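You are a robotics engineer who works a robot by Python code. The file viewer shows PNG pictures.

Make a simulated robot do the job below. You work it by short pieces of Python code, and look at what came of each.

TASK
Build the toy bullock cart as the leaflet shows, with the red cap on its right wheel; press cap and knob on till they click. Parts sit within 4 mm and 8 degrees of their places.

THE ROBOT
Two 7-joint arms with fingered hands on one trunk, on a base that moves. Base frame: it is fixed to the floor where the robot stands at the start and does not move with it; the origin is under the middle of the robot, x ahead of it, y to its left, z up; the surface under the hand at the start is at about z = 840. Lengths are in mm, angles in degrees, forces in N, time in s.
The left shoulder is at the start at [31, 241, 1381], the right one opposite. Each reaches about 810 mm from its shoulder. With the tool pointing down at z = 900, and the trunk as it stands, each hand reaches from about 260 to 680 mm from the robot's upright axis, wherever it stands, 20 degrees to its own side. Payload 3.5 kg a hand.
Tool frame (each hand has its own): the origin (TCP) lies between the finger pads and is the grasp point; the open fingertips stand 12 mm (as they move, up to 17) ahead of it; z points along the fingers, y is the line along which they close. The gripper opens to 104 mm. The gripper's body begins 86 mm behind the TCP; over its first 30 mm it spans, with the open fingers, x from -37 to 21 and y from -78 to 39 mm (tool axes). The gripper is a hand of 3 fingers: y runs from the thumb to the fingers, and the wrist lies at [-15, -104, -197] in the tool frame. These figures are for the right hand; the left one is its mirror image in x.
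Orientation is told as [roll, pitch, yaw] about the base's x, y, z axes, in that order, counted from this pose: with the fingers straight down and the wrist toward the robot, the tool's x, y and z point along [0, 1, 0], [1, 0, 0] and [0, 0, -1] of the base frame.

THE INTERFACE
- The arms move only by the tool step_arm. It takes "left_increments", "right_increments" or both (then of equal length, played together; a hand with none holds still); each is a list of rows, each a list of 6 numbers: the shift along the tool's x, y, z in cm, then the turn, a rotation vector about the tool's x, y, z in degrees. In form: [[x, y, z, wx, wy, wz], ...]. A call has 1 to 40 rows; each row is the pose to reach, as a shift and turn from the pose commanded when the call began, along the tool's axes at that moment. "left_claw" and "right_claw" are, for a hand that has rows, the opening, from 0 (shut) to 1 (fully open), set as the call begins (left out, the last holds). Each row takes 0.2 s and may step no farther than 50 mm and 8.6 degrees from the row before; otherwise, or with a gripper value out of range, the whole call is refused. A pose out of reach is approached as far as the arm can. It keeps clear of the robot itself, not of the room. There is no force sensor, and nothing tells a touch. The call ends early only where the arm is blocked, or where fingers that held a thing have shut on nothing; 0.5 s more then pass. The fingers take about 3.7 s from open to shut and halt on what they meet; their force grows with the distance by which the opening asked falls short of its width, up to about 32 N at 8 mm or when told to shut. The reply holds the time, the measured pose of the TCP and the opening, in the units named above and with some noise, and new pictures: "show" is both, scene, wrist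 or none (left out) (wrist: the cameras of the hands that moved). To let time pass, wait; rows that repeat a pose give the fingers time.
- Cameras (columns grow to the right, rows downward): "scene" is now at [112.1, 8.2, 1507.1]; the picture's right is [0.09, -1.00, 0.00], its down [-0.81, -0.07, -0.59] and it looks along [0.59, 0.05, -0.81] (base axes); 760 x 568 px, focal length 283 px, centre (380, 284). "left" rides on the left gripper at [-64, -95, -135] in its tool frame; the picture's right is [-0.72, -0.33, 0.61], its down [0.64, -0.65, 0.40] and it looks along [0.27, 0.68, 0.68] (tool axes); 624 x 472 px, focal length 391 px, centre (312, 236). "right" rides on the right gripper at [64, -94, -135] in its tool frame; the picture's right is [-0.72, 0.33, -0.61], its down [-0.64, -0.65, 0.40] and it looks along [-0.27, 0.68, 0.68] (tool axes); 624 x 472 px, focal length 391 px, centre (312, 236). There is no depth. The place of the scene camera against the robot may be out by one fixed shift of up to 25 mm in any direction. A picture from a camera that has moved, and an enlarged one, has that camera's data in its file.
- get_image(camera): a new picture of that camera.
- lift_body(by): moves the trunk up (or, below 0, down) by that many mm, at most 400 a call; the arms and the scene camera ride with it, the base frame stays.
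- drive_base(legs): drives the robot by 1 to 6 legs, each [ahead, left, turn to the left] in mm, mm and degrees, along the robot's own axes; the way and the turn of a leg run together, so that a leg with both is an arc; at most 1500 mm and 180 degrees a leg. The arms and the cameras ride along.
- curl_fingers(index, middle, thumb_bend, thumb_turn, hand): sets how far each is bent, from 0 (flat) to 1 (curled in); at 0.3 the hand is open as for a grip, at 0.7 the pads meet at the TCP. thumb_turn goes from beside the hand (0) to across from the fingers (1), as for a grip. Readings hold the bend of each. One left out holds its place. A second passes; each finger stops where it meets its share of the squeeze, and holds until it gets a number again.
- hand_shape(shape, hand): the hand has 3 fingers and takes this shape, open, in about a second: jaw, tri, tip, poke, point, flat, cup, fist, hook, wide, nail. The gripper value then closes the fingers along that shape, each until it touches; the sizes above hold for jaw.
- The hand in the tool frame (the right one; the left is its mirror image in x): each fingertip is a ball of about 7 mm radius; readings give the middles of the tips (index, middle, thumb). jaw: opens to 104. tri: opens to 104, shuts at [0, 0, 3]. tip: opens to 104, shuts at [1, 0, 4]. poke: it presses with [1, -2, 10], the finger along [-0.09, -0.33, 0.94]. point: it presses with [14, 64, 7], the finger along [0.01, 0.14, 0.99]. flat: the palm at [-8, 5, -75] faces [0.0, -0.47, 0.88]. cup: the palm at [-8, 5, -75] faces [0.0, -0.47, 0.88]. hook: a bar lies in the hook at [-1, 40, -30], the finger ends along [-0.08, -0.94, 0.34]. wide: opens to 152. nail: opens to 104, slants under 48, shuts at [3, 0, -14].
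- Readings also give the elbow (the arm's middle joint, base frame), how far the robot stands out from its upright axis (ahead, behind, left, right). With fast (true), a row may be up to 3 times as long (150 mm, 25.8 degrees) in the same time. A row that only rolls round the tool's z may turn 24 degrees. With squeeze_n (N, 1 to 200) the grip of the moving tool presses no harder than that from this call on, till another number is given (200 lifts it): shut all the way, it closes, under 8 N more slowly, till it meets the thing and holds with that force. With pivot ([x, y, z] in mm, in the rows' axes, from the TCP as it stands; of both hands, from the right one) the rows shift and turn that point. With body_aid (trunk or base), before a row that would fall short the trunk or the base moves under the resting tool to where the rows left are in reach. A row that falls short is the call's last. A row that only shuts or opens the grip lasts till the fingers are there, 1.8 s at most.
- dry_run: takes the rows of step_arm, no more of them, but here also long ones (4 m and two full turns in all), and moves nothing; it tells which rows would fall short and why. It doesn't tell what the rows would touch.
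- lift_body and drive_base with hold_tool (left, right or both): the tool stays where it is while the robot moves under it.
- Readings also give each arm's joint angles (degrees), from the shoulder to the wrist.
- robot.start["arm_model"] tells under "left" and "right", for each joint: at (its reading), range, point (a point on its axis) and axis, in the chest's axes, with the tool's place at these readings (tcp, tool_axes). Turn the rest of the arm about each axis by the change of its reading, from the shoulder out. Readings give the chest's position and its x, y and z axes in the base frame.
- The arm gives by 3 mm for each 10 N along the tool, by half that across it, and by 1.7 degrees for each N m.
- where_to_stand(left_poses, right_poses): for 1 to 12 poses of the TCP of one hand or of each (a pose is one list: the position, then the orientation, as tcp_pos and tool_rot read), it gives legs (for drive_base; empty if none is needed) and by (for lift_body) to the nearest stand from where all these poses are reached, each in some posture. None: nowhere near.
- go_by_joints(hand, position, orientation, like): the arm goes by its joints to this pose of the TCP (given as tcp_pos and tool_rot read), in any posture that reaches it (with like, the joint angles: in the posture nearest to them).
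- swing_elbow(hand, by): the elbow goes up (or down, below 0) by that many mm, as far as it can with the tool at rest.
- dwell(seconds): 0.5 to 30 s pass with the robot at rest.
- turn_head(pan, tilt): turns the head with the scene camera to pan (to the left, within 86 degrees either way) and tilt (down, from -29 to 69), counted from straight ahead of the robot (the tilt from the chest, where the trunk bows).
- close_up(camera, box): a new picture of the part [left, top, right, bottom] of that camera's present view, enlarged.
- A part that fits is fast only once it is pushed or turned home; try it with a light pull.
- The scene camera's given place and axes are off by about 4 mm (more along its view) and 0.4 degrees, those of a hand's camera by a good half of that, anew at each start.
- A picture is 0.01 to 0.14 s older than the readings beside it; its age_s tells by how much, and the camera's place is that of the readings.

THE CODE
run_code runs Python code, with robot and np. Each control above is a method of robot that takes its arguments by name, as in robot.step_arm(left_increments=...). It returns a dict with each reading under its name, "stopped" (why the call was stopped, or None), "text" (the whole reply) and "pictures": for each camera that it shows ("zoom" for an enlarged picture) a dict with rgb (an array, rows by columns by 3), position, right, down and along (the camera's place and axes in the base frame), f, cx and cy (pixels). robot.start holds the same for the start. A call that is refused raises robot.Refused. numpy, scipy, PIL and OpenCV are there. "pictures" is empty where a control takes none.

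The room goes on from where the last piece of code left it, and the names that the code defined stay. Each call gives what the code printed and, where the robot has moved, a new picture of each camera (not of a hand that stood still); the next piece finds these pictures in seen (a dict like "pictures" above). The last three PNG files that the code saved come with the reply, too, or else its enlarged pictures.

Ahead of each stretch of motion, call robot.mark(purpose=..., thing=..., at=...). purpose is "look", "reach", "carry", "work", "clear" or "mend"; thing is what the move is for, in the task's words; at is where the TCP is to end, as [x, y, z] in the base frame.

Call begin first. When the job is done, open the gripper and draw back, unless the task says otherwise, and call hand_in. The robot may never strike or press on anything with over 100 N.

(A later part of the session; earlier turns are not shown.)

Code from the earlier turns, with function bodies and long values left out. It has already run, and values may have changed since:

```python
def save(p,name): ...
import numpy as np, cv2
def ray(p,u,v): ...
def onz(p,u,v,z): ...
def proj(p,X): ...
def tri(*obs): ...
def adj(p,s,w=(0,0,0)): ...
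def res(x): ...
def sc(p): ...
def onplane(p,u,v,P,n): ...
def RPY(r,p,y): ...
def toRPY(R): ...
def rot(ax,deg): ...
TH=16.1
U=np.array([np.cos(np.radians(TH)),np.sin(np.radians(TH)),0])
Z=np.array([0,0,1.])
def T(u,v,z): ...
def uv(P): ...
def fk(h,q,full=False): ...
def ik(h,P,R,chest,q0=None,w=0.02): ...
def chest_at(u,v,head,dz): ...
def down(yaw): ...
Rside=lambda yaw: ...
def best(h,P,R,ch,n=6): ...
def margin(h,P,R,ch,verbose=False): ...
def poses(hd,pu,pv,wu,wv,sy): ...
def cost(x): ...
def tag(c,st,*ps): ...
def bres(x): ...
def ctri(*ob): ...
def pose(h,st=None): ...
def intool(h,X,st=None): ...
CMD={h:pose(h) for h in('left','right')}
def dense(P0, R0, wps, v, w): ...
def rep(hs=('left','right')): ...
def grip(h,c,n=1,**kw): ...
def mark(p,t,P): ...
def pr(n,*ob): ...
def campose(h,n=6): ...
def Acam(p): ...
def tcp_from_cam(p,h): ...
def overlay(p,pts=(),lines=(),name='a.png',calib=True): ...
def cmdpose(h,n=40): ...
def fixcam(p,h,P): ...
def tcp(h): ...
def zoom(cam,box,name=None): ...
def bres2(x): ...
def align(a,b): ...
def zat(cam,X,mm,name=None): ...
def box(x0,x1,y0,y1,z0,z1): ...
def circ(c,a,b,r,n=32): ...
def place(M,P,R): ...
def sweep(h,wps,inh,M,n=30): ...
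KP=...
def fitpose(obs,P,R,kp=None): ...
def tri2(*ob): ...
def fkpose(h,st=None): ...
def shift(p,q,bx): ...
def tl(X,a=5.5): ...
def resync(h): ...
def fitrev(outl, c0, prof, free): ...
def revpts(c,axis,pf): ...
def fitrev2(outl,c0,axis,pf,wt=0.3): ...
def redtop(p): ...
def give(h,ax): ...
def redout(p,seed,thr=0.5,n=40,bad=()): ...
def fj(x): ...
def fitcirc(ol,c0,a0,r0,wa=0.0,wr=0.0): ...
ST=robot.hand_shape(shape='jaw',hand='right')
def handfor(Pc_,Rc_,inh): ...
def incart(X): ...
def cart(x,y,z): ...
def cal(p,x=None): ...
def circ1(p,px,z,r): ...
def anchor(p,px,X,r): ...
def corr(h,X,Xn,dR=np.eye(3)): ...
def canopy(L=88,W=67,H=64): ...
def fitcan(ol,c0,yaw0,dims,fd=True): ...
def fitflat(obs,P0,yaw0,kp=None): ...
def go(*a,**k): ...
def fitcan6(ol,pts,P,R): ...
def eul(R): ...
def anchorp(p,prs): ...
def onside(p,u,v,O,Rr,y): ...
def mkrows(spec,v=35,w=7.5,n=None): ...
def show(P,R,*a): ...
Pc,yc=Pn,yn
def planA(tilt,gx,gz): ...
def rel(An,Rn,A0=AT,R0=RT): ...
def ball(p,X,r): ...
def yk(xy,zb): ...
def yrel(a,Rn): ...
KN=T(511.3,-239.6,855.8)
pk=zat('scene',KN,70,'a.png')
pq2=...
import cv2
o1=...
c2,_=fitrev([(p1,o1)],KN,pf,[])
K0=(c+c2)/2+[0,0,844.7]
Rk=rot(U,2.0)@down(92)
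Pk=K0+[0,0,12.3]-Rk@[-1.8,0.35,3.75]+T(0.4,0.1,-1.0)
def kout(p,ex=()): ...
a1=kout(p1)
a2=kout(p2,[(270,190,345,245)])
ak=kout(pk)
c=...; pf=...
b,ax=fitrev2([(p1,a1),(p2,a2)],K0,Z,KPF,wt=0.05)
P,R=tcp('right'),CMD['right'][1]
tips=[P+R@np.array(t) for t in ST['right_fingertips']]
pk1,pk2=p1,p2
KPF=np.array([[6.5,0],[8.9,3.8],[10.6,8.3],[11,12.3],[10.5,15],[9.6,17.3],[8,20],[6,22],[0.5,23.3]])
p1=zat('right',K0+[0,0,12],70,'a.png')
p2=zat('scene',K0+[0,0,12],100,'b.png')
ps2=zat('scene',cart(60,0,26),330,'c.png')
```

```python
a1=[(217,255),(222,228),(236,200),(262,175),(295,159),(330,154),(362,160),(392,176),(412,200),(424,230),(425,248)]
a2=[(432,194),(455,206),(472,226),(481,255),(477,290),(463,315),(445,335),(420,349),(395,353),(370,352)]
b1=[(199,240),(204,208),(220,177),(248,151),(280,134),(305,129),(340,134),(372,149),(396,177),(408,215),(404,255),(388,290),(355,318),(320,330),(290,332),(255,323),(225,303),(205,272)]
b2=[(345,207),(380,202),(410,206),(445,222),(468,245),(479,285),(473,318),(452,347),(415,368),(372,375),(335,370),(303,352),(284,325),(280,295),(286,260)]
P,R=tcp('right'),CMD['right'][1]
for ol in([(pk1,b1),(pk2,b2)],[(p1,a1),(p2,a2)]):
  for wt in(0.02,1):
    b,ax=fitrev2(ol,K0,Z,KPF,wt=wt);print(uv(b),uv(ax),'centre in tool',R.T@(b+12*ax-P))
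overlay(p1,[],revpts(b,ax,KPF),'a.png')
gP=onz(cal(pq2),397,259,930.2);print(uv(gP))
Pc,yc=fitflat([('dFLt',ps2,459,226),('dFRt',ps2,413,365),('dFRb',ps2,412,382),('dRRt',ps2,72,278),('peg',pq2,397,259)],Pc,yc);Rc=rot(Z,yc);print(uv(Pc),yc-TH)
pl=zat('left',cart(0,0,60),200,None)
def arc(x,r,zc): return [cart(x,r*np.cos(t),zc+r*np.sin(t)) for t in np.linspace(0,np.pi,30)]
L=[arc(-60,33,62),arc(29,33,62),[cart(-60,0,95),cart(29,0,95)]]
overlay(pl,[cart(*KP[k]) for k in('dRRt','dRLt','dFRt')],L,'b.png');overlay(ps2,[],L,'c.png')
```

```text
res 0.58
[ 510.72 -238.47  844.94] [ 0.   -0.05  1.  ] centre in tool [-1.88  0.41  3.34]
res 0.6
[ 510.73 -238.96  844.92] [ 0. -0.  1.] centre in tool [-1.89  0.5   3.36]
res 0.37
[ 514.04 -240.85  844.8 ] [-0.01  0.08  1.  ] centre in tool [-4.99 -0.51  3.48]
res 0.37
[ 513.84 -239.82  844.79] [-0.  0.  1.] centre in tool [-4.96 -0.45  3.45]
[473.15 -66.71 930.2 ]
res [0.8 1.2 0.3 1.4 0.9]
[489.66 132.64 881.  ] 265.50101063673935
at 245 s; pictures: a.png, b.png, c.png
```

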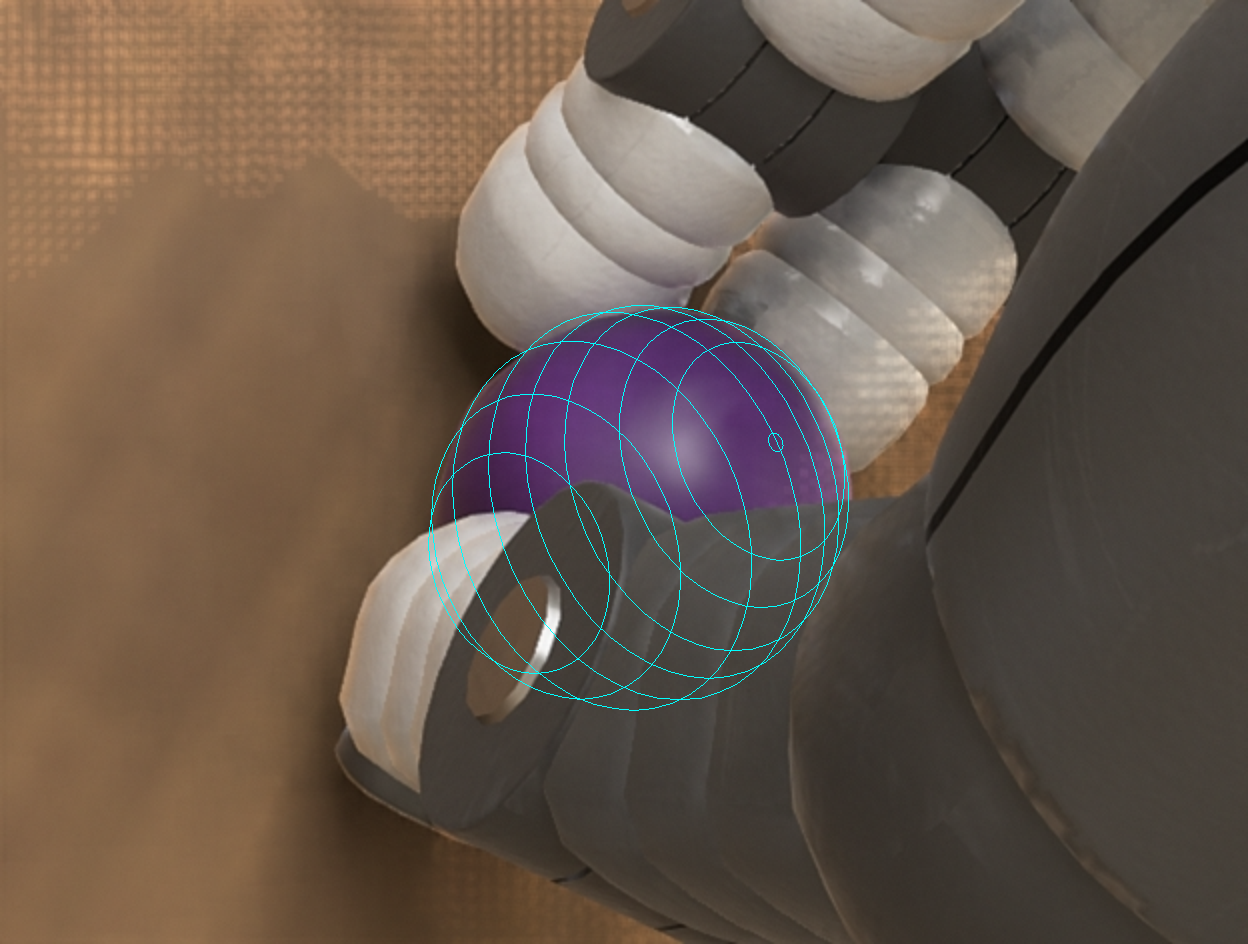

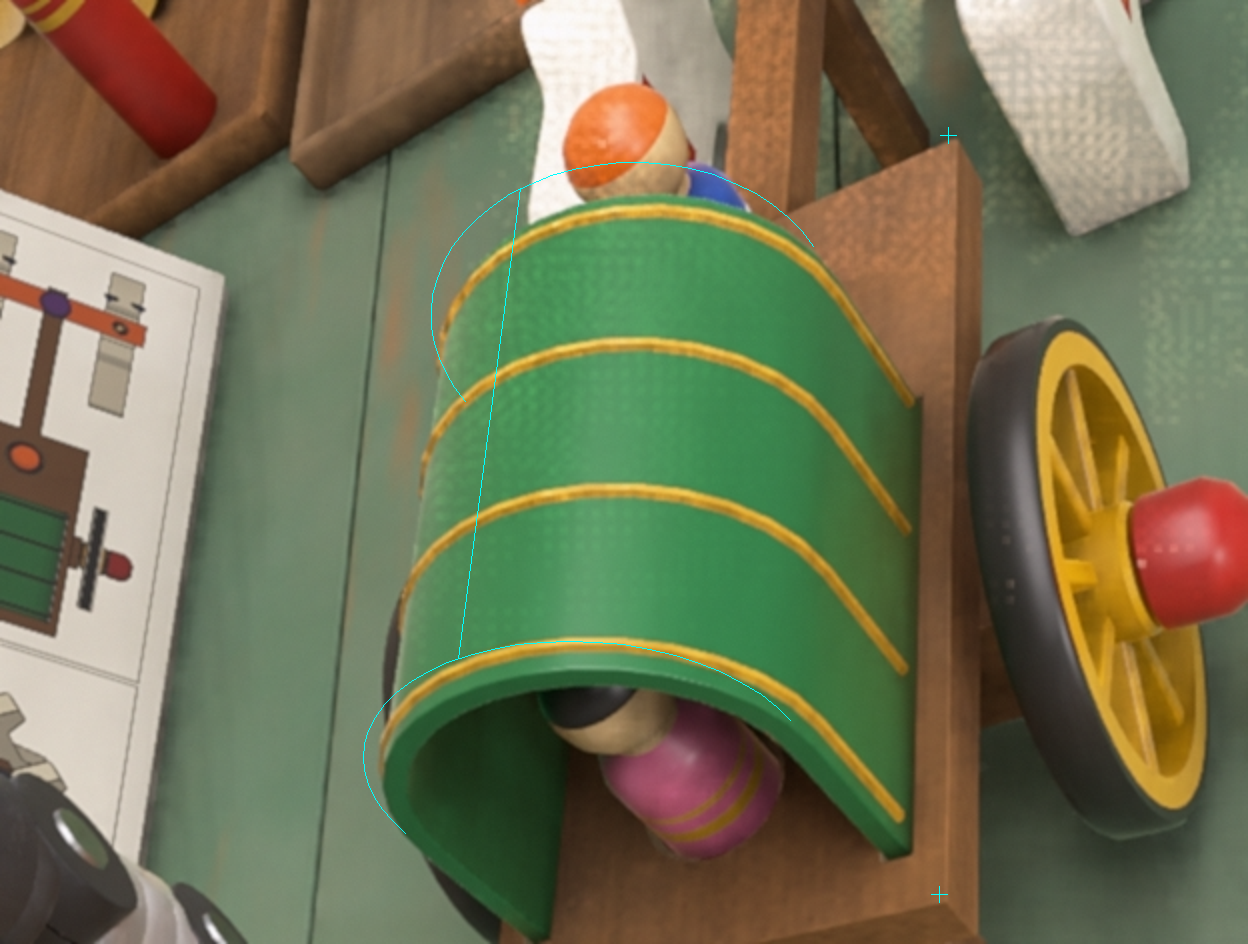

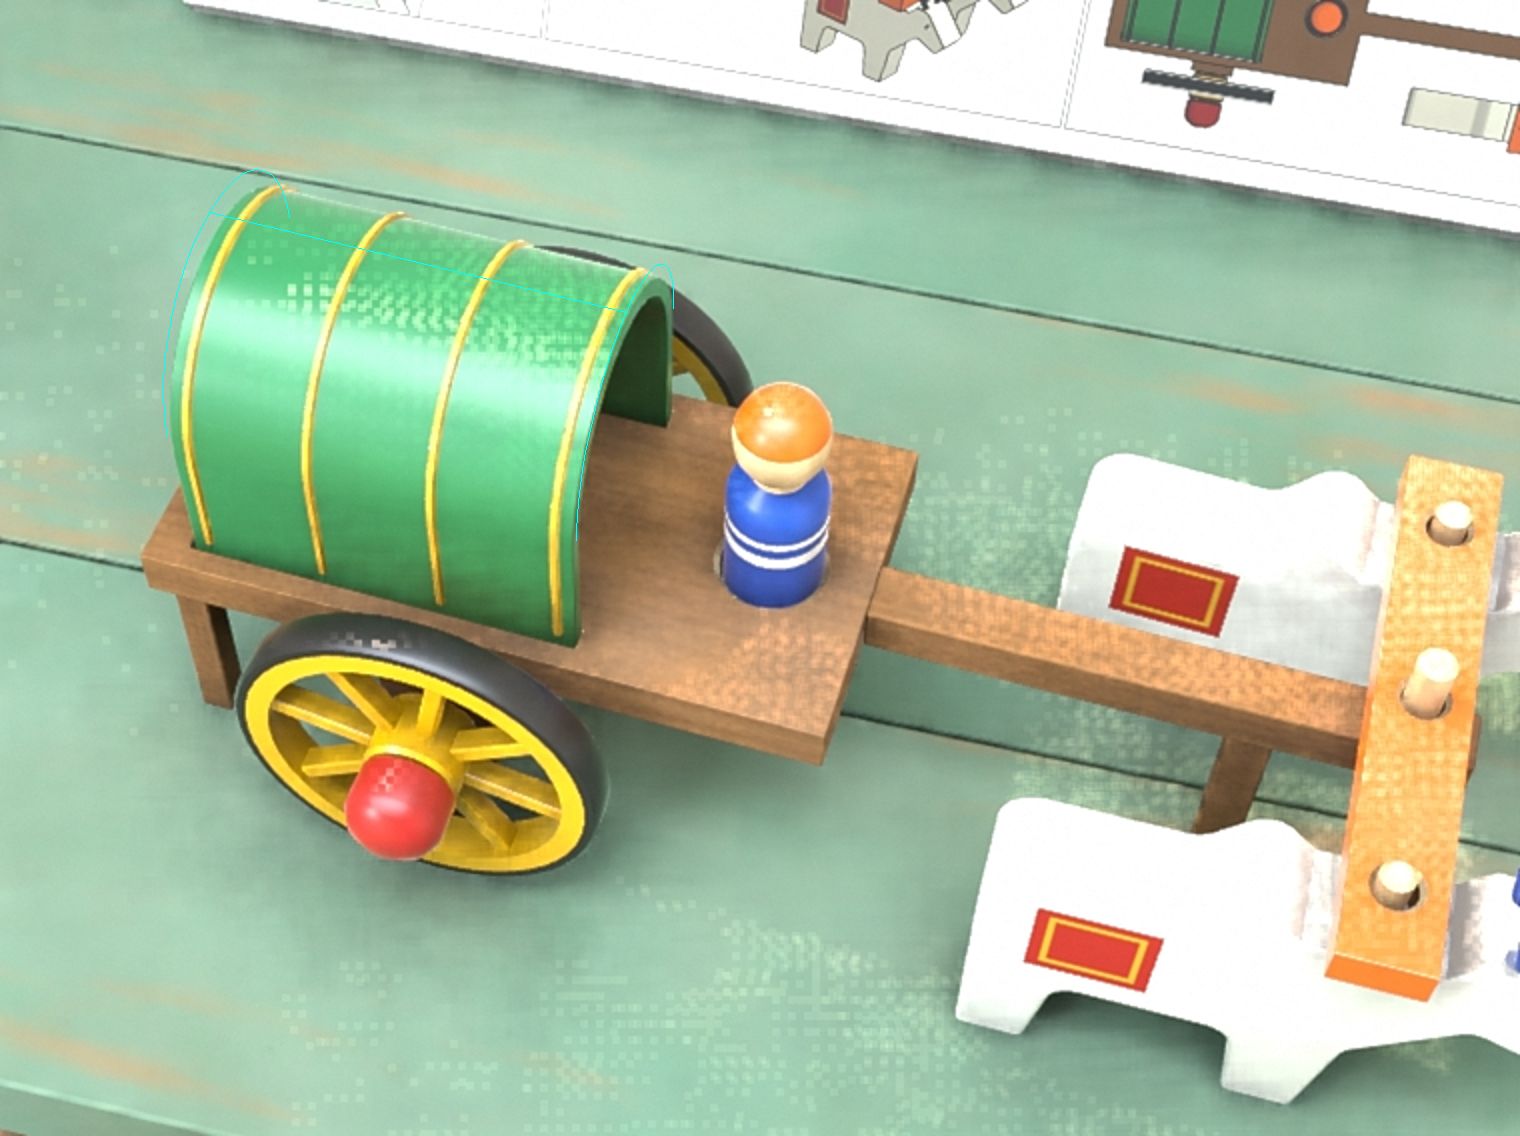

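```python
kH=R.T@(b-P)   # knob base in tool
P,R=CMD['right']
Ph=gP+[0,0,3]-R@kH;show(Ph,R)
RL=down(yc-TH-360);PL=cart(-15,-1.5,0)*[1,1,0]+[0,0,992];show(PL,RL)
wr=[(P+[0,0,20],R,9),(T(502,-205,925),R,24),(T(484,-145,960),R,26),(Ph+T(2,-20,12),R,20),(Ph+[0,0,6],R,11),(Ph,R,6)]
wl=[(PL+T(-3,30,18),RL),(PL,RL,10)]
r=go(right=wr+[(Ph-[0,0,20],R)],left=wl+[(PL-[0,0,10],RL)],dry=True)
if r['text'].count('every row is in reach')>=1 and 'short' not in r['text']:
    mark('carry','purple knob',Ph-[0,0,14])
    go(right=wr,left=wl,lc=0.42)
    Kh=gP+[0,0,12]
    p1=zat('right',Kh-[0,0,8],130,'a.png')
    p2=zat('scene',Kh-[0,0,8],140,'b.png')
    pl=zat('left',Kh-[0,0,8],110,'c.png')
```

```text
[468.2 -66.5 948.7] [-0.1 -2.  92. ] z [ 0.    0.03 -1.  ] y [-0.03  1.    0.03] ()
[489.3 147.7 992. ] [  0.    0.  -94.5] z [ 0.  0. -1.] y [-0.08 -1.    0.  ] ()
15 rows: every row is in reach
left fingertips at the last pose, as now bent (base frame): [[434.0, 223.0, 978.0], [451.0, 227.0, 978.0], [418.0, 331.0, 979.0]]
right fingertips at the last pose, as now bent (base frame): [[459.0, 75.0, 925.0], [474.0, 83.0, 926.0], [472.0, 52.0, 926.0]]
t 248.8 stopped None
left uvz [491.1 148.1 992. ] rpy_t [ -0.5   0.  -94.3] err [1.8 0.4 0. ] [0.  0.5 0.2] gap 41.2 
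   tips [[-5.7, 28.6, 4.1], [10.7, 28.3, 3.9], [0.2, -30.3, 2.8]] q [76.6, 31.2, -67.5, 85.9, 101.5, -77.7, -52.8] elbow [ 291.  412. 1148.]
right uvz [467.7 -65.  949.8] rpy_t [-0.1 -2.1 91.9] err [-0.4  1.6  1.1] [ 0.1 -0.  -0.1] gap 11.2 
   tips [[7.6, 10.0, 3.9], [-10.8, 14.3, 3.7], [-0.2, -15.4, 3.1]] q [98.4, 49.7, -109.5, 109.3, 109.5, -38.6, -38.4] elbow [ 363. -411. 1227.]
["left joints allow a turn about the tool's z of: [120.0, -230.0]", "right joints allow a turn about the tool's z of: [10.0, -160.0]"]
at 249 s; pictures: scene, right, left, a.png, b.png, c.png
```

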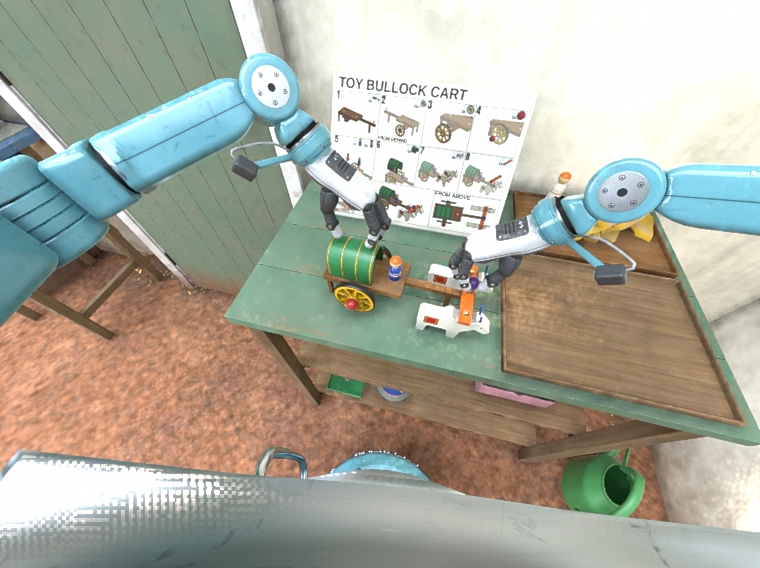

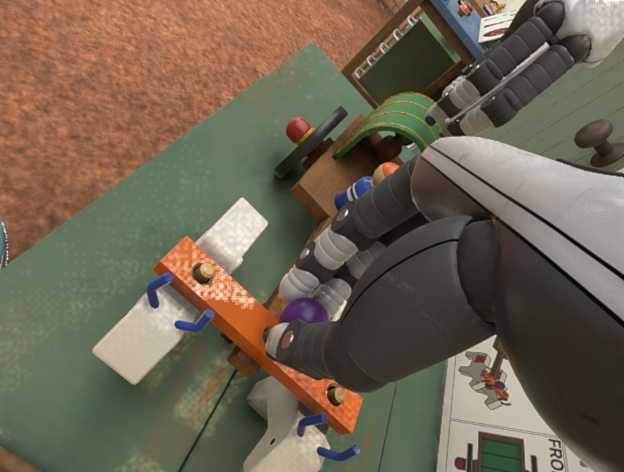

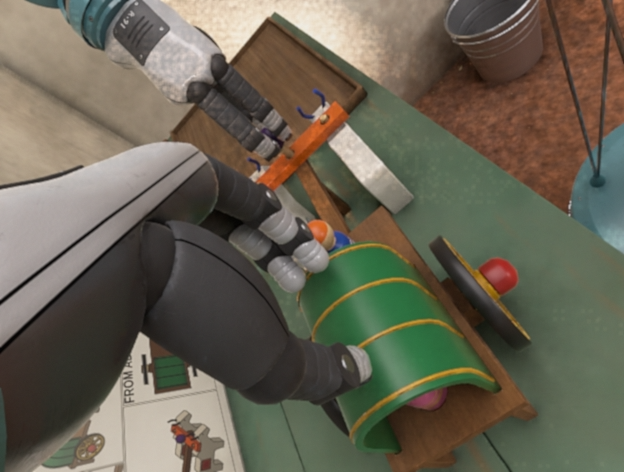

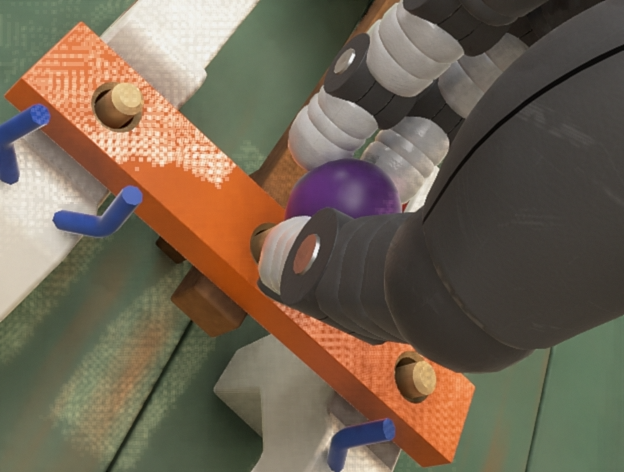

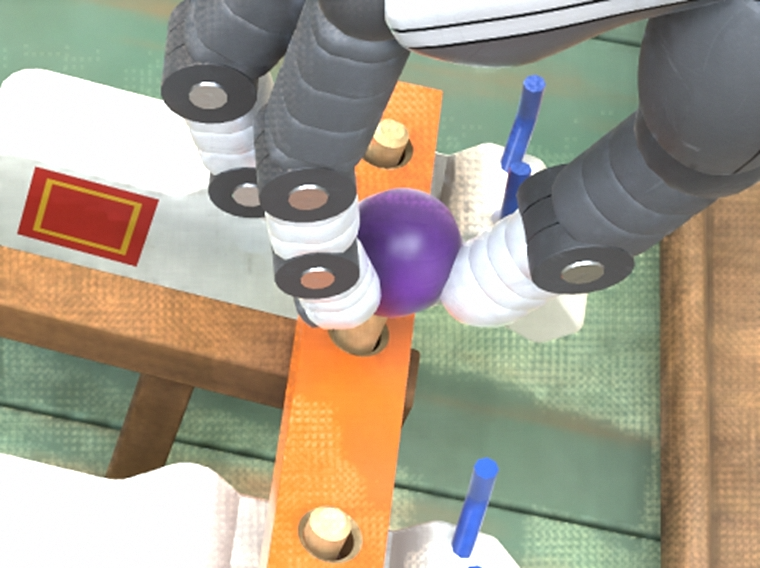

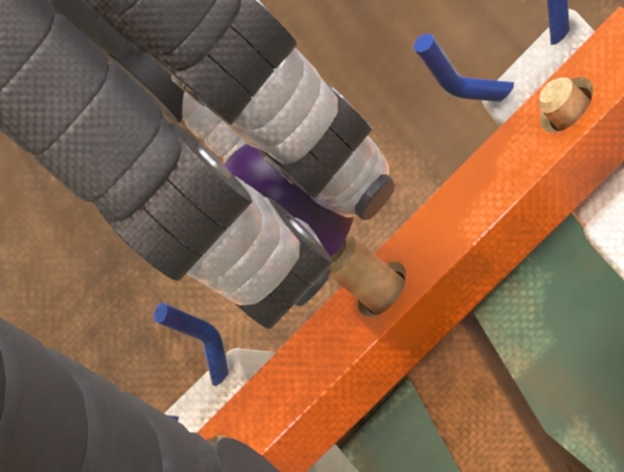

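```python
gB=onz(cal(pq2),412,103,922.3);gA=onz(cal(pq2),355,476,922.3)
HBL=onz(cal(pq2),549,57,934.3);HBR=onz(cal(pq2),537,139,934.3);HAL=onz(cal(pq2),504,425,934.3);HAR=onz(cal(pq2),494,528,934.3)
anchorp(p2,[(gB,390,134),(gA,329,524),(HBL,533,85),(HAL,486,470)])
anchorp(p1,[(gA,127,98),(gB,423,381),(HAL,131,197),(HAR,39,115),(HBR,389,429)])
a1=[(286,213),(291,194),(305,175),(325,162),(347,158),(370,164),(388,177),(399,195),(401,209)]
a2=[(361,206),(380,192),(405,188),(430,194),(450,209),(460,232),(458,256),(440,296),(420,311),(398,317),(382,314)]
for wt in(0.02,1):
    b,ax=fitrev2([(p1,a1),(p2,a2)],gP+[0,0,3],Z,KPF,wt=wt);print(uv(b-gP),uv(ax))
P,R=tcp('right'),CMD['right'][1];print('centre in tool',R.T@(b+12*ax-P-p1['bias']))
anchorp(pl,[(gA,556,93),(HAL,425,45),(HBR,162,314)])
pl2=zat('left',gP+[0,0,4],60,None);pl2['bias']=pl['bias']
overlay(pl2,[gP],revpts(b,ax,KPF)+revpts(gP,Z,[(4,-1),(4,-12)]),'a.png')
pc=zat('scene',cart(-15,0,95),150,'b.png')
pc2=zat('right',cart(15,0,95),140,'c.png')
```

```text
scene bias [ 0.3 -0.1 -0.2] [0.1, 0.2, 0.1, 0.1]
right bias [-1.  -0.3  0.1] [0.5, 0.7, 0.1, 0.3, 0.4]
res 0.68
[-0.81  1.78  4.03] [ 0.   -0.16  0.99]
res 0.71
[-0.71 -0.23  3.83] [-0. -0.  1.]
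centre in tool [-5.46 -0.73  3.31]
left bias [ 0.6 -2.  -0.1] [0.5, 0.3, 0.2]
at 249 s; pictures: a.png, b.png, c.png
```

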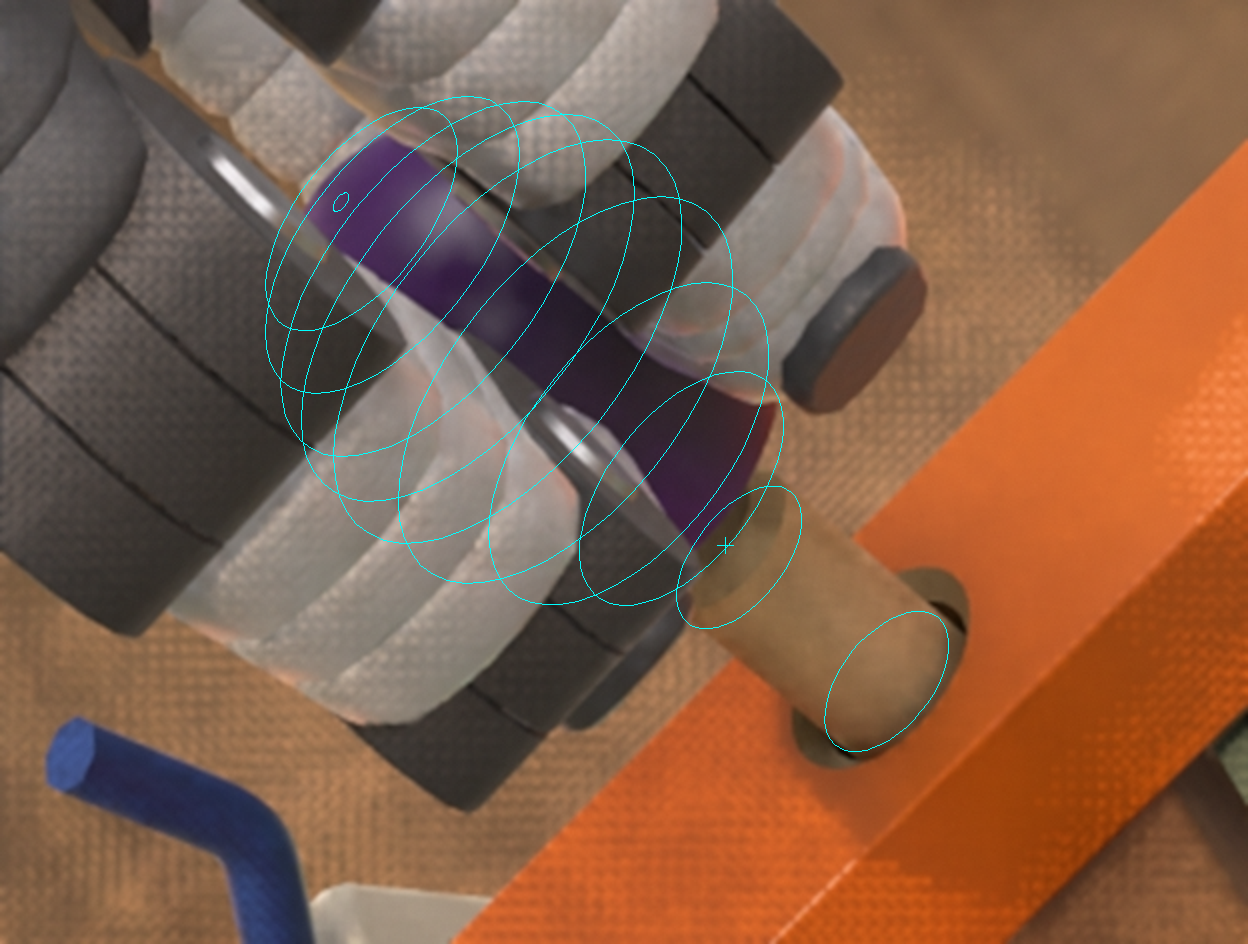

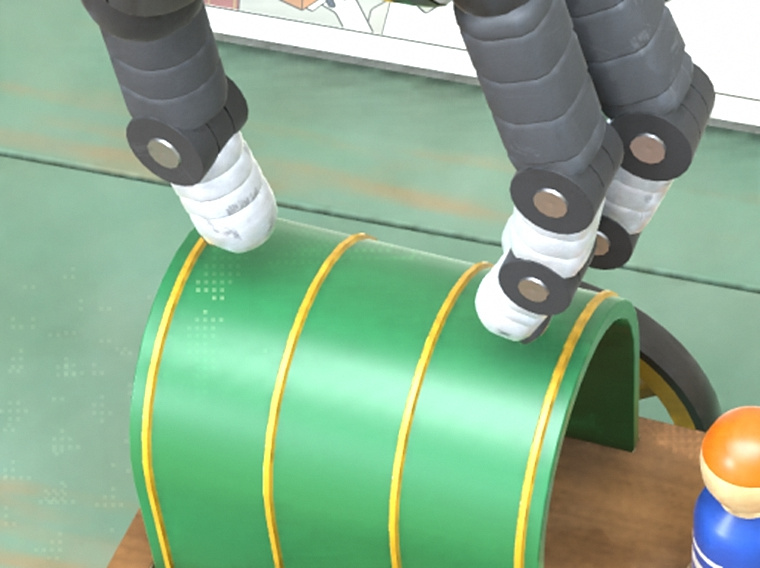

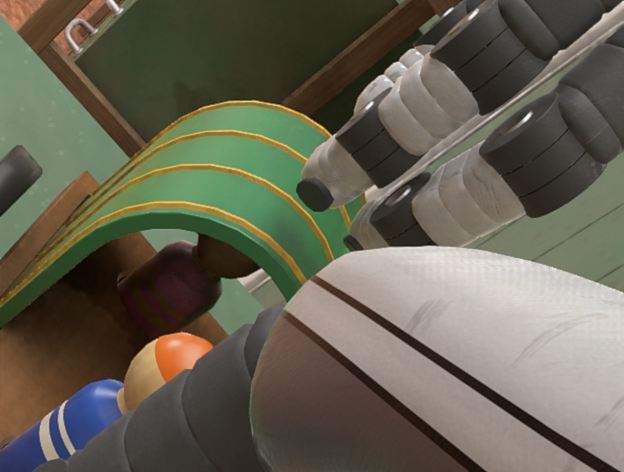

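```python
pc2['bias']=p1['bias']
cc,aa,rr=fitcirc([(pc,[(527,480),(545,410),(570,345),(590,310),(604,294)]),(pc2,[(70,240),(110,216),(160,205),(210,211),(255,235),(300,280)])],cart(24,0,61),Rc[:,0],33,wa=0.5)
print(Rc.T@(cc-Pc),rr,'top',cc[2]+rr)
X,e=ctri((pc,536,333),(pc2,314,194));print('nail',Rc.T@(X-Pc),X[2],e,CMD['left'][1].T@(X-CMD['left'][0]))
X,e=ctri((pc,534,290),(pc2,360,112));print('DIP',Rc.T@(X-Pc),X[2],e,CMD['left'][1].T@(X-CMD['left'][0]))
print(uv(fkpose('left')[0]),uv(CMD['left'][0]))
```

```text
res 0.55
[23.7   0.16 54.43] 34.99298212985793 top 970.4194682415914
nail [ 20.5   -8.22 101.85] 982.8478149906321 [0.5, 0.5] [-6.72 35.5   9.15]
DIP [ 22.94 -15.86 120.73] 1001.731590087337 [0.4, 0.4] [-14.36  37.94  -9.73]
[489.65 147.13 992.4 ] [489.34 147.71 992.  ]
at 249 s; pictures: none, as the robot has not moved
```

```python
P,R=CMD['right'];P0k=P+T(0.7,0.1,0);zk0=b[2]
PLh=PL-[0,0,12.8]
mark('carry','purple knob',P0k-[0,0,11])
go(right=[(P0k-[0,0,2],R,2),(P0k-[0,0,11],R,2.2)],left=[(PLh,RL,2.5)])
print(give('right',Z),give('left',Z))
def kpics():
    global p1,p2,pl
    p1=zat('right',gP,130,'a.png');p2=zat('scene',gP,140,'b.png');pl=zat('left',gP,110,'c.png')
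kpics()
```

```text
t 250.5 stopped None
left uvz [490.3 147.4 980.8] rpy_t [ -0.2   0.1 -94.3] err [ 1.  -0.3  1.6] [0.1 0.2 0.2] gap 41.6 
   tips [[-5.7, 28.6, 4.1], [10.7, 28.3, 3.9], [0.2, -30.3, 2.8]] q [75.8, 31.4, -68.6, 85.7, 101.4, -76.3, -53.7] elbow [ 290.  415. 1145.]
right uvz [468.5 -65.9 938.8] rpy_t [-0.1 -2.2 91.9] err [-0.4  0.5  1.1] [ 0.2 -0.  -0.1] gap 11.2 
   tips [[6.2, 10.4, 4.1], [-10.8, 14.3, 3.7], [0.2, -14.8, 2.5]] q [96.7, 49.3, -109.7, 108.3, 109.0, -37.7, -39.4] elbow [ 360. -411. 1223.]
["left joints allow a turn about the tool's z of: [120.0, -230.0]", "right joints allow a turn about the tool's z of: [10.0, -160.0]"]
0.7 1.6
at 251 s; pictures: scene, right, left, a.png, b.png, c.png
```

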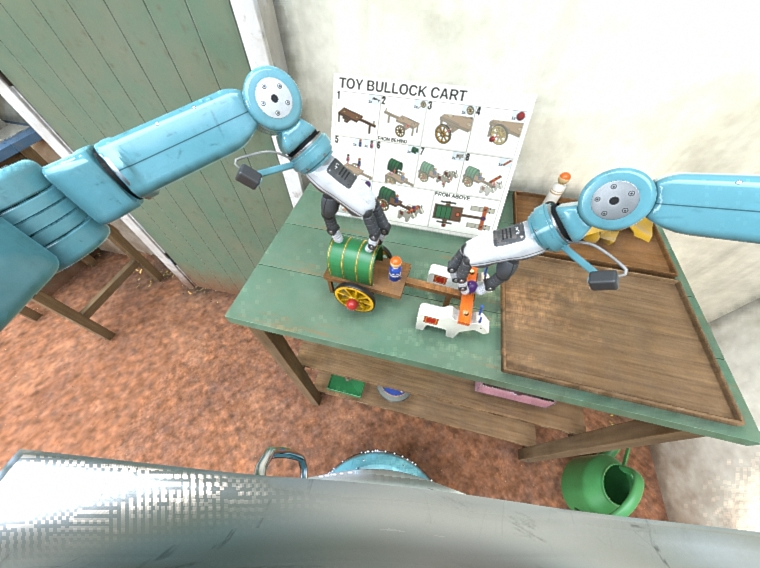

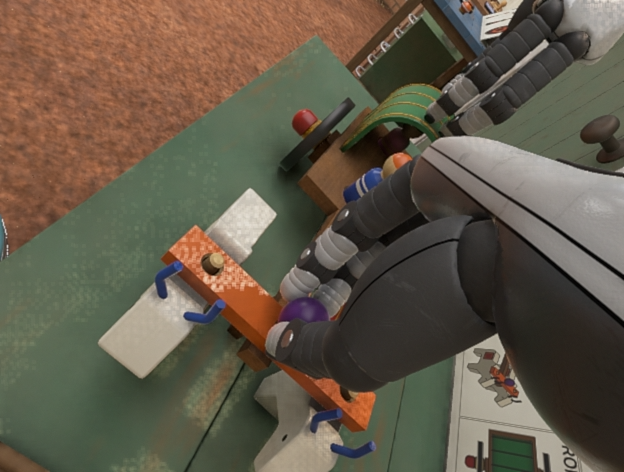

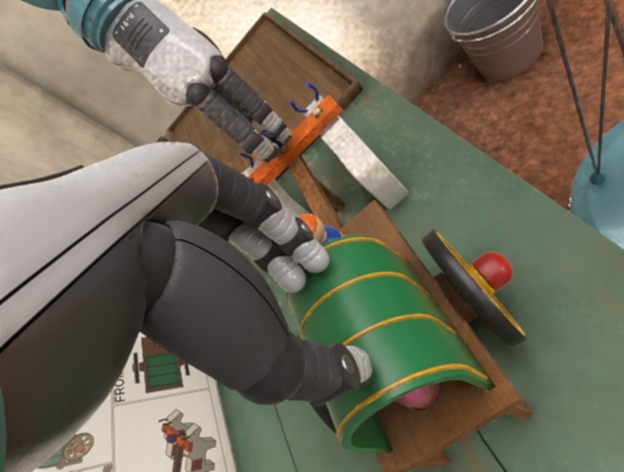

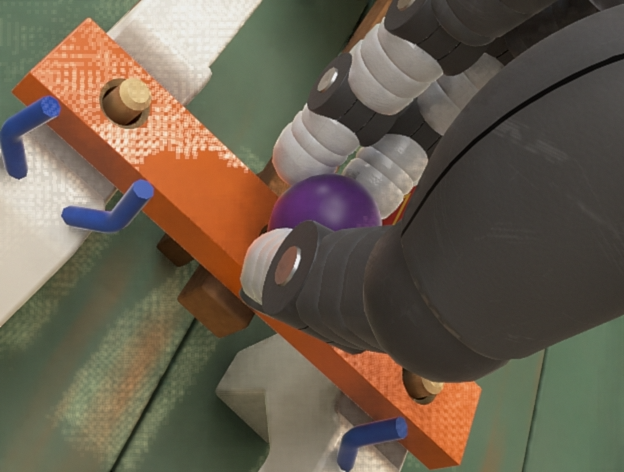

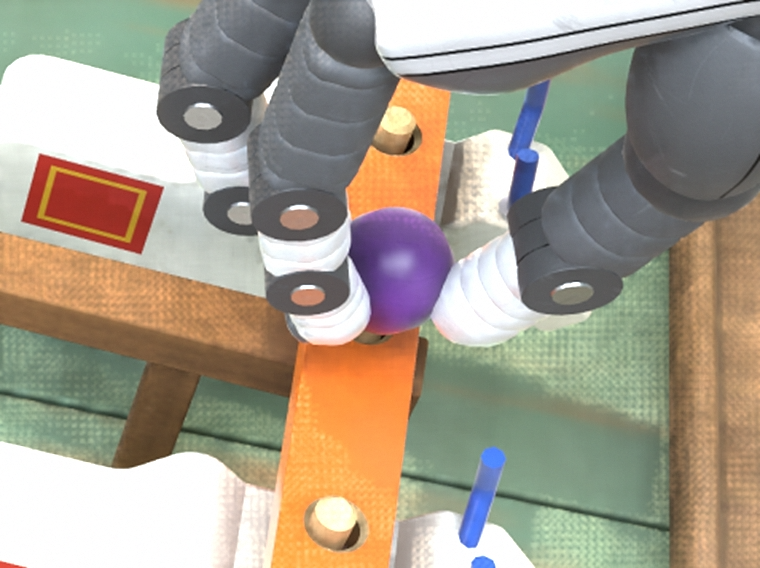

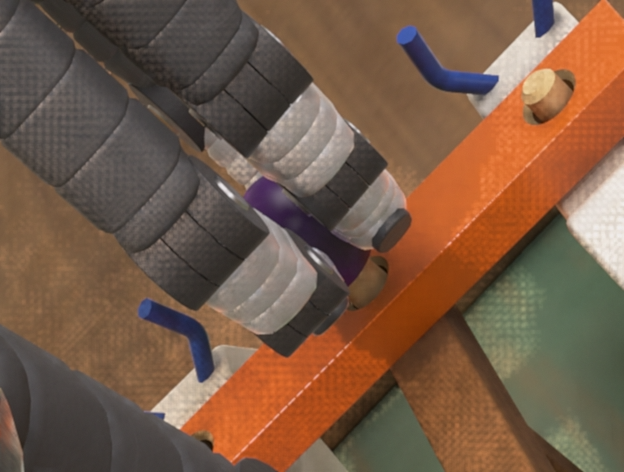

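```python
mark('work','purple knob',P0k-[0,0,16])
go(right=[(P0k-[0,0,18.5],R,1.9)])
print(give('right',Z),give('left',Z))
kpics()
```

```text
t 252.0 stopped None
right uvz [468.  -64.7 933. ] rpy_t [-0.2 -2.2 91.9] err [-0.9  1.7  2.8] [ 0.2 -0.1 -0.1] gap 11.2 
   tips [[6.2, 10.4, 4.1], [-10.8, 14.3, 3.7], [0.2, -14.8, 2.5]] q [95.8, 49.0, -109.8, 107.8, 108.5, -37.1, -39.7] elbow [ 363. -411. 1219.]
["right joints allow a turn about the tool's z of: [10.0, -160.0]"]
2.0 1.9
at 252 s; pictures: scene, right, a.png, b.png, c.png
```

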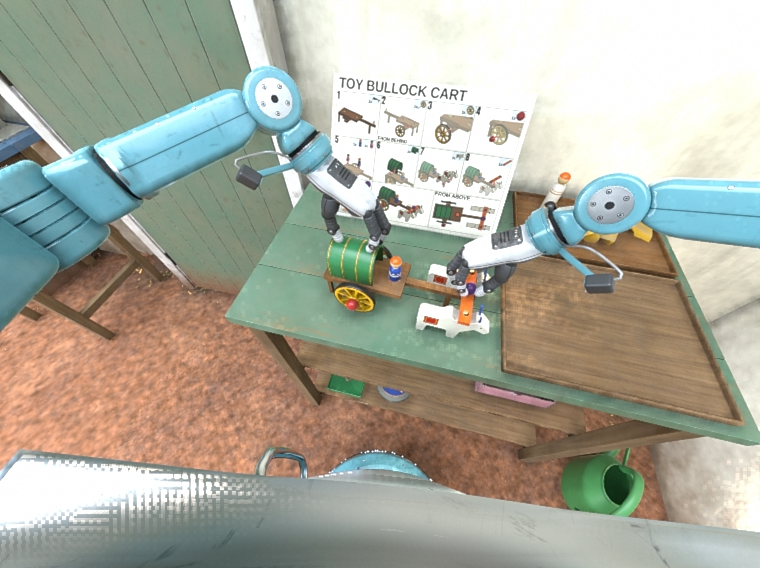

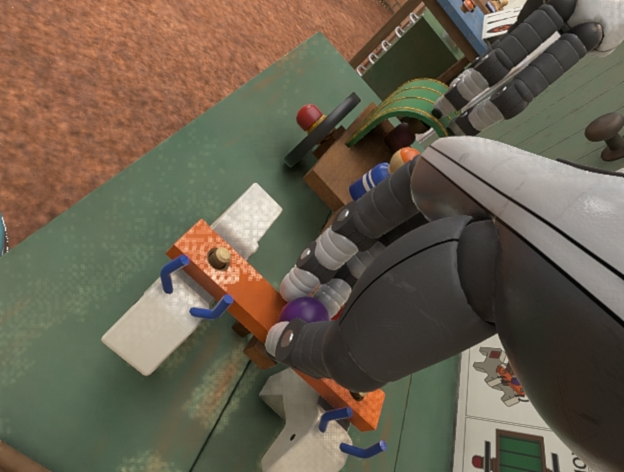

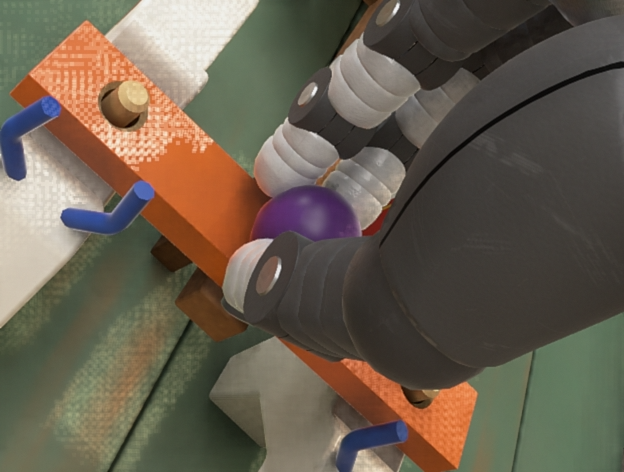

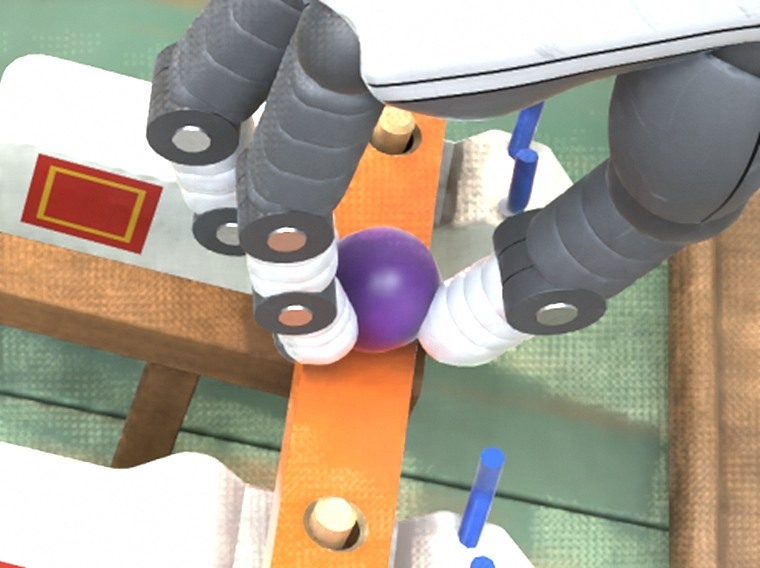

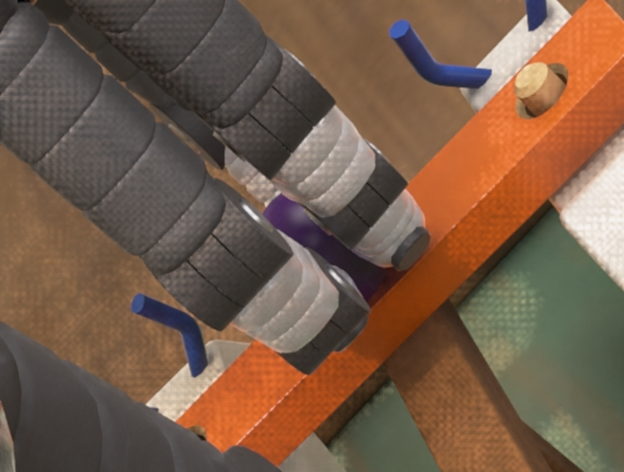

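```python
anchorp(p2,[(gA,335,513),(HBR,526,158),(HAL,492,459)])
anchorp(p1,[(gA,133,95),(HAL,143,191),(HAR,49,107),(HBR,402,432)])
a1=[(251,238),(255,219),(268,201),(288,189),(308,185),(330,191),(348,204),(358,220),(361,234)]
a2=[(339,243),(360,230),(385,227),(410,234),(430,250),(440,272),(438,298),(420,334),(398,348),(375,352),(358,349)]
for wt in(0.02,1):
    b,ax=fitrev2([(p1,a1),(p2,a2)],gP-[0,0,12],Z,KPF,wt=wt);print(uv(b-gP),b[2],uv(ax))
pr('yoke corner',(p1,84,19),(pl,603,-3))
X=pr('hole A',(p1,122,107),(p2,336,521))
pr('pole end',(p1,213,340),(p2,425,352))
pc=zat('scene',cart(20,0,30),260,'a.png')
pl2=zat('left',gP-[0,0,8],60,'b.png')
p3=zat('right',gP-[0,0,22],70,'c.png')
```

```text
scene bias [ 0.  -0.1  0. ] [0.0, 0.1, 0.1]
right bias [-1.   0.1  0.5] [0.4, 0.1, 0.4, 0.1]
res 0.52
[  0.08   0.79 -13.2 ] 917.0045748196601 [-0.   -0.09  1.  ]
res 0.49
[  0.07  -0.29 -13.2 ] 916.9964386022502 [-0. -0.  1.]
yoke corner base [409.4  57.9 924.1] uvz [409.4 -57.9 924.1] [0.2, 0.2]
hole A base [428.6  56.8 918.9] uvz [427.5 -64.3 918.9] [0.4, 0.4]
pole end base [481.7  52.9 902.6] uvz [477.5 -82.7 902.6] [2.2, 2.2]
at 252 s; pictures: a.png, b.png, c.png
```

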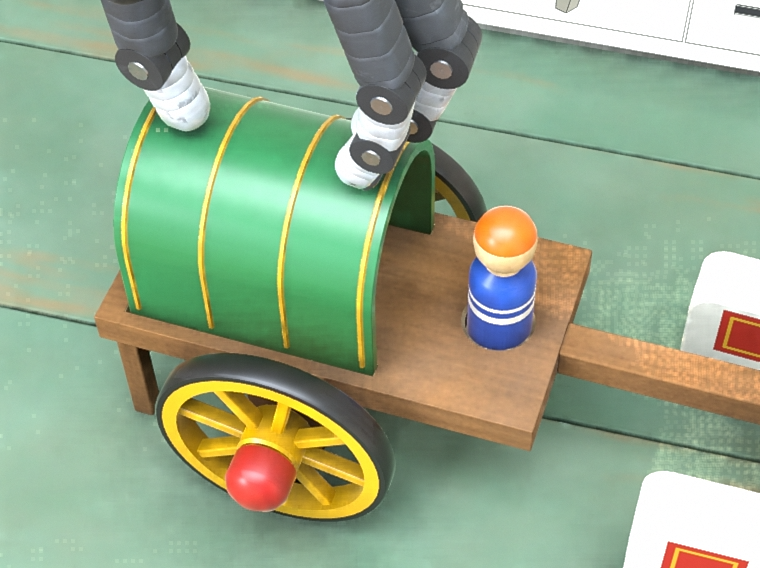

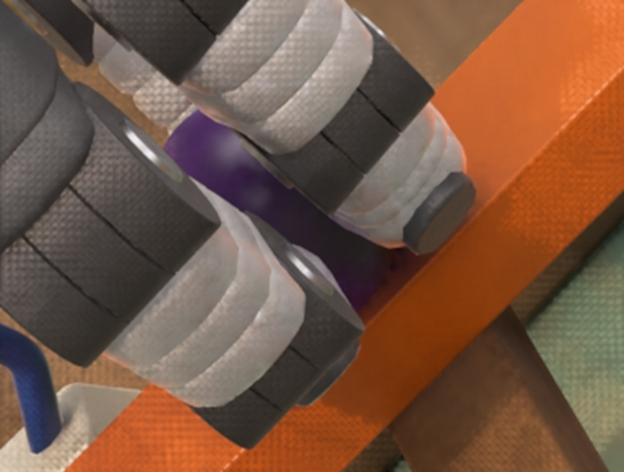

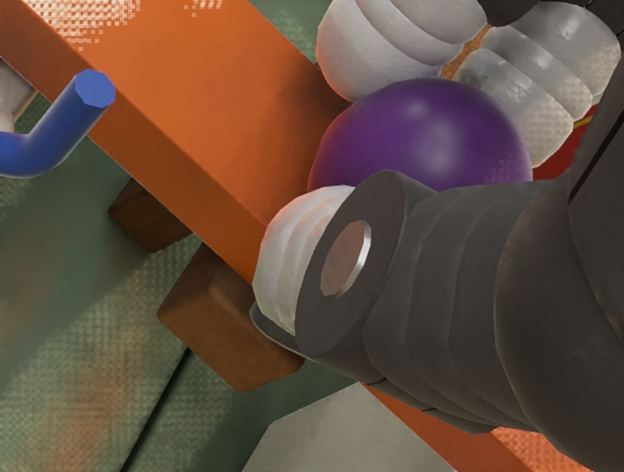

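```python
for k,u,v in(('dFLt',591,249),('dFRt',533,430),('dFRb',531,449),('dRRt',96,317)):
    X0={'dFLt':(459,226),'dFRt':(413,365),'dFRb':(412,382),'dRRt':(72,278)}[k]
    z=881+KP[k][2];Xa=onz(cal(ps2),*X0,z);Xb=onplane(cal(pc),u,v,Xa,Rc[:,1]);print(k,(Rc.T@(Xb-Xa)).round(1))
pc2=zat('right',cart(15,0,90),100,'a.png')
pl3=zat('left',cart(-30,-45,-20),170,'b.png')
pc3=zat('scene',cart(-15,0,90),112,'c.png')
rep()
print(uv(fkpose('left')[0]),uv(fkpose('right')[0]))
```

```text
dFLt [-0.1  0.   0.4]
dFRt [ 0.3 -0.  -1.2]
dFRb [-0.  -0.   0.3]
dRRt [ 0.  -0.  -0.4]
left uvz [489.2 147.6 981.8] rpy_t [  0.    0.  -94.4] err [-0.1 -0.1  2.6] [0.  0.  0.1] gap 44.2 
   tips [[-5.7, 28.6, 4.1], [9.6, 29.0, 4.6], [0.2, -30.3, 2.8]] q [75.7, 31.5, -68.6, 85.9, 101.3, -76.1, -53.8] elbow [ 289.  411. 1143.]
right uvz [468.  -64.7 933. ] rpy_t [-0.2 -2.2 91.9] err [-0.9  1.7  2.8] [ 0.2 -0.1 -0.1] gap 11.2 
   tips [[6.2, 10.4, 4.1], [-10.8, 14.3, 3.7], [0.2, -14.8, 2.5]] q [95.8, 49.0, -109.8, 107.8, 108.5, -37.1, -39.7] elbow [ 363. -411. 1219.]
[488.93 146.95 980.37] [469.06 -66.16 931.38]
at 252 s; pictures: a.png, b.png, c.png
```

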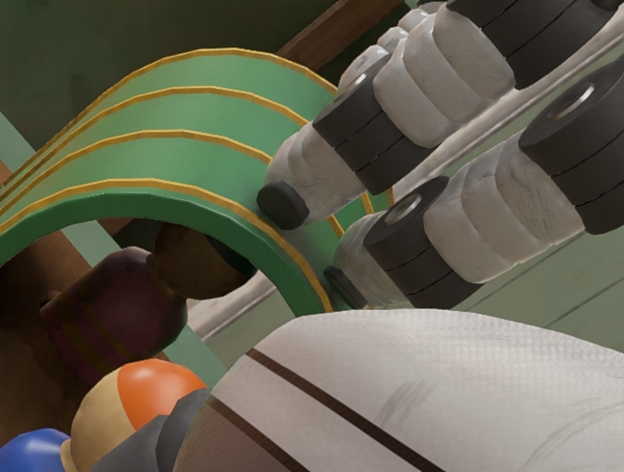

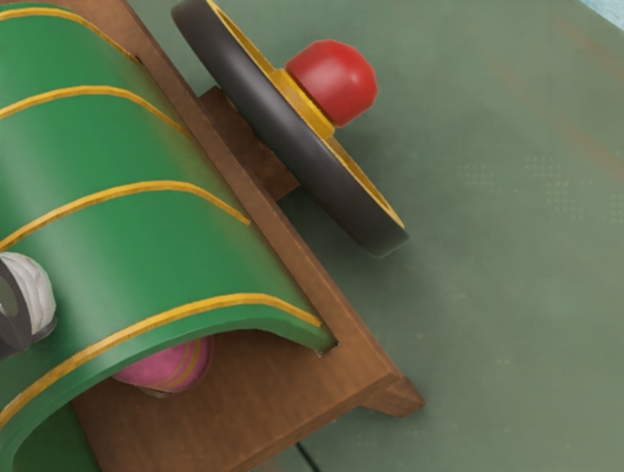

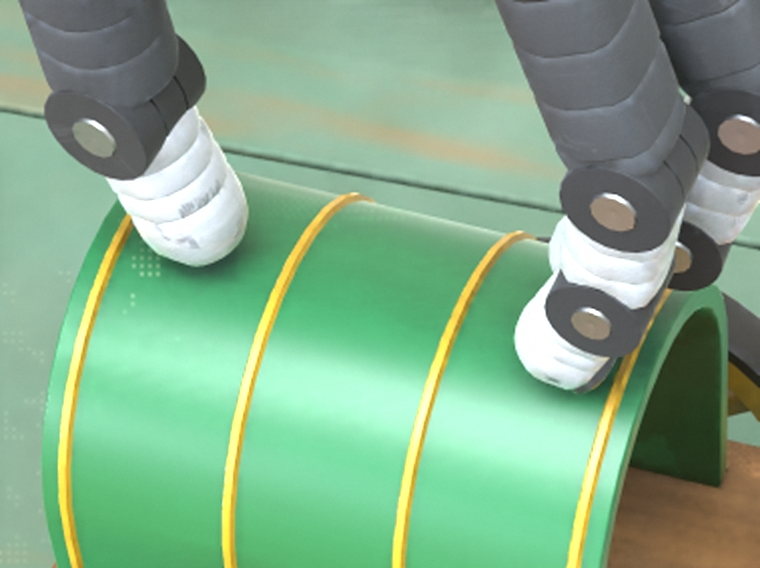

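```python
pA,pB,pC=p1,p2,pl
go(right=[(P0k-[0,0,22],R,1.2)],left=[(PLh-[0,0,1],RL,1)],squeeze_n=11)
print(give('right',Z),give('left',Z))
kpics()
```

```text
t 253.2 stopped None
left uvz [488.9 147.2 981.9] rpy_t [  0.   -0.2 -94.3] err [-0.4 -0.5  3.7] [-0.2  0.   0.2] gap 43.0 
   tips [[-5.3, 27.5, 4.4], [9.6, 29.0, 4.6], [0.2, -30.3, 2.8]] q [75.6, 31.5, -68.4, 85.9, 101.4, -75.9, -53.9] elbow [ 289.  414. 1145.]
right uvz [467.8 -66.3 929.9] rpy_t [-0.3 -2.4 91.9] err [-1.1  0.1  3.2] [ 0.4 -0.2 -0.1] gap 11.2 
   tips [[6.2, 10.4, 4.1], [-10.8, 14.3, 3.7], [0.1, -13.9, 2.5]] q [95.5, 49.0, -109.7, 107.8, 108.4, -36.9, -40.0] elbow [ 362. -409. 1219.]
["left joints allow a turn about the tool's z of: [120.0, -230.0]", "right joints allow a turn about the tool's z of: [10.0, -160.0]"]
3.5 3.4
at 253 s; pictures: scene, a.png, b.png, c.png
```

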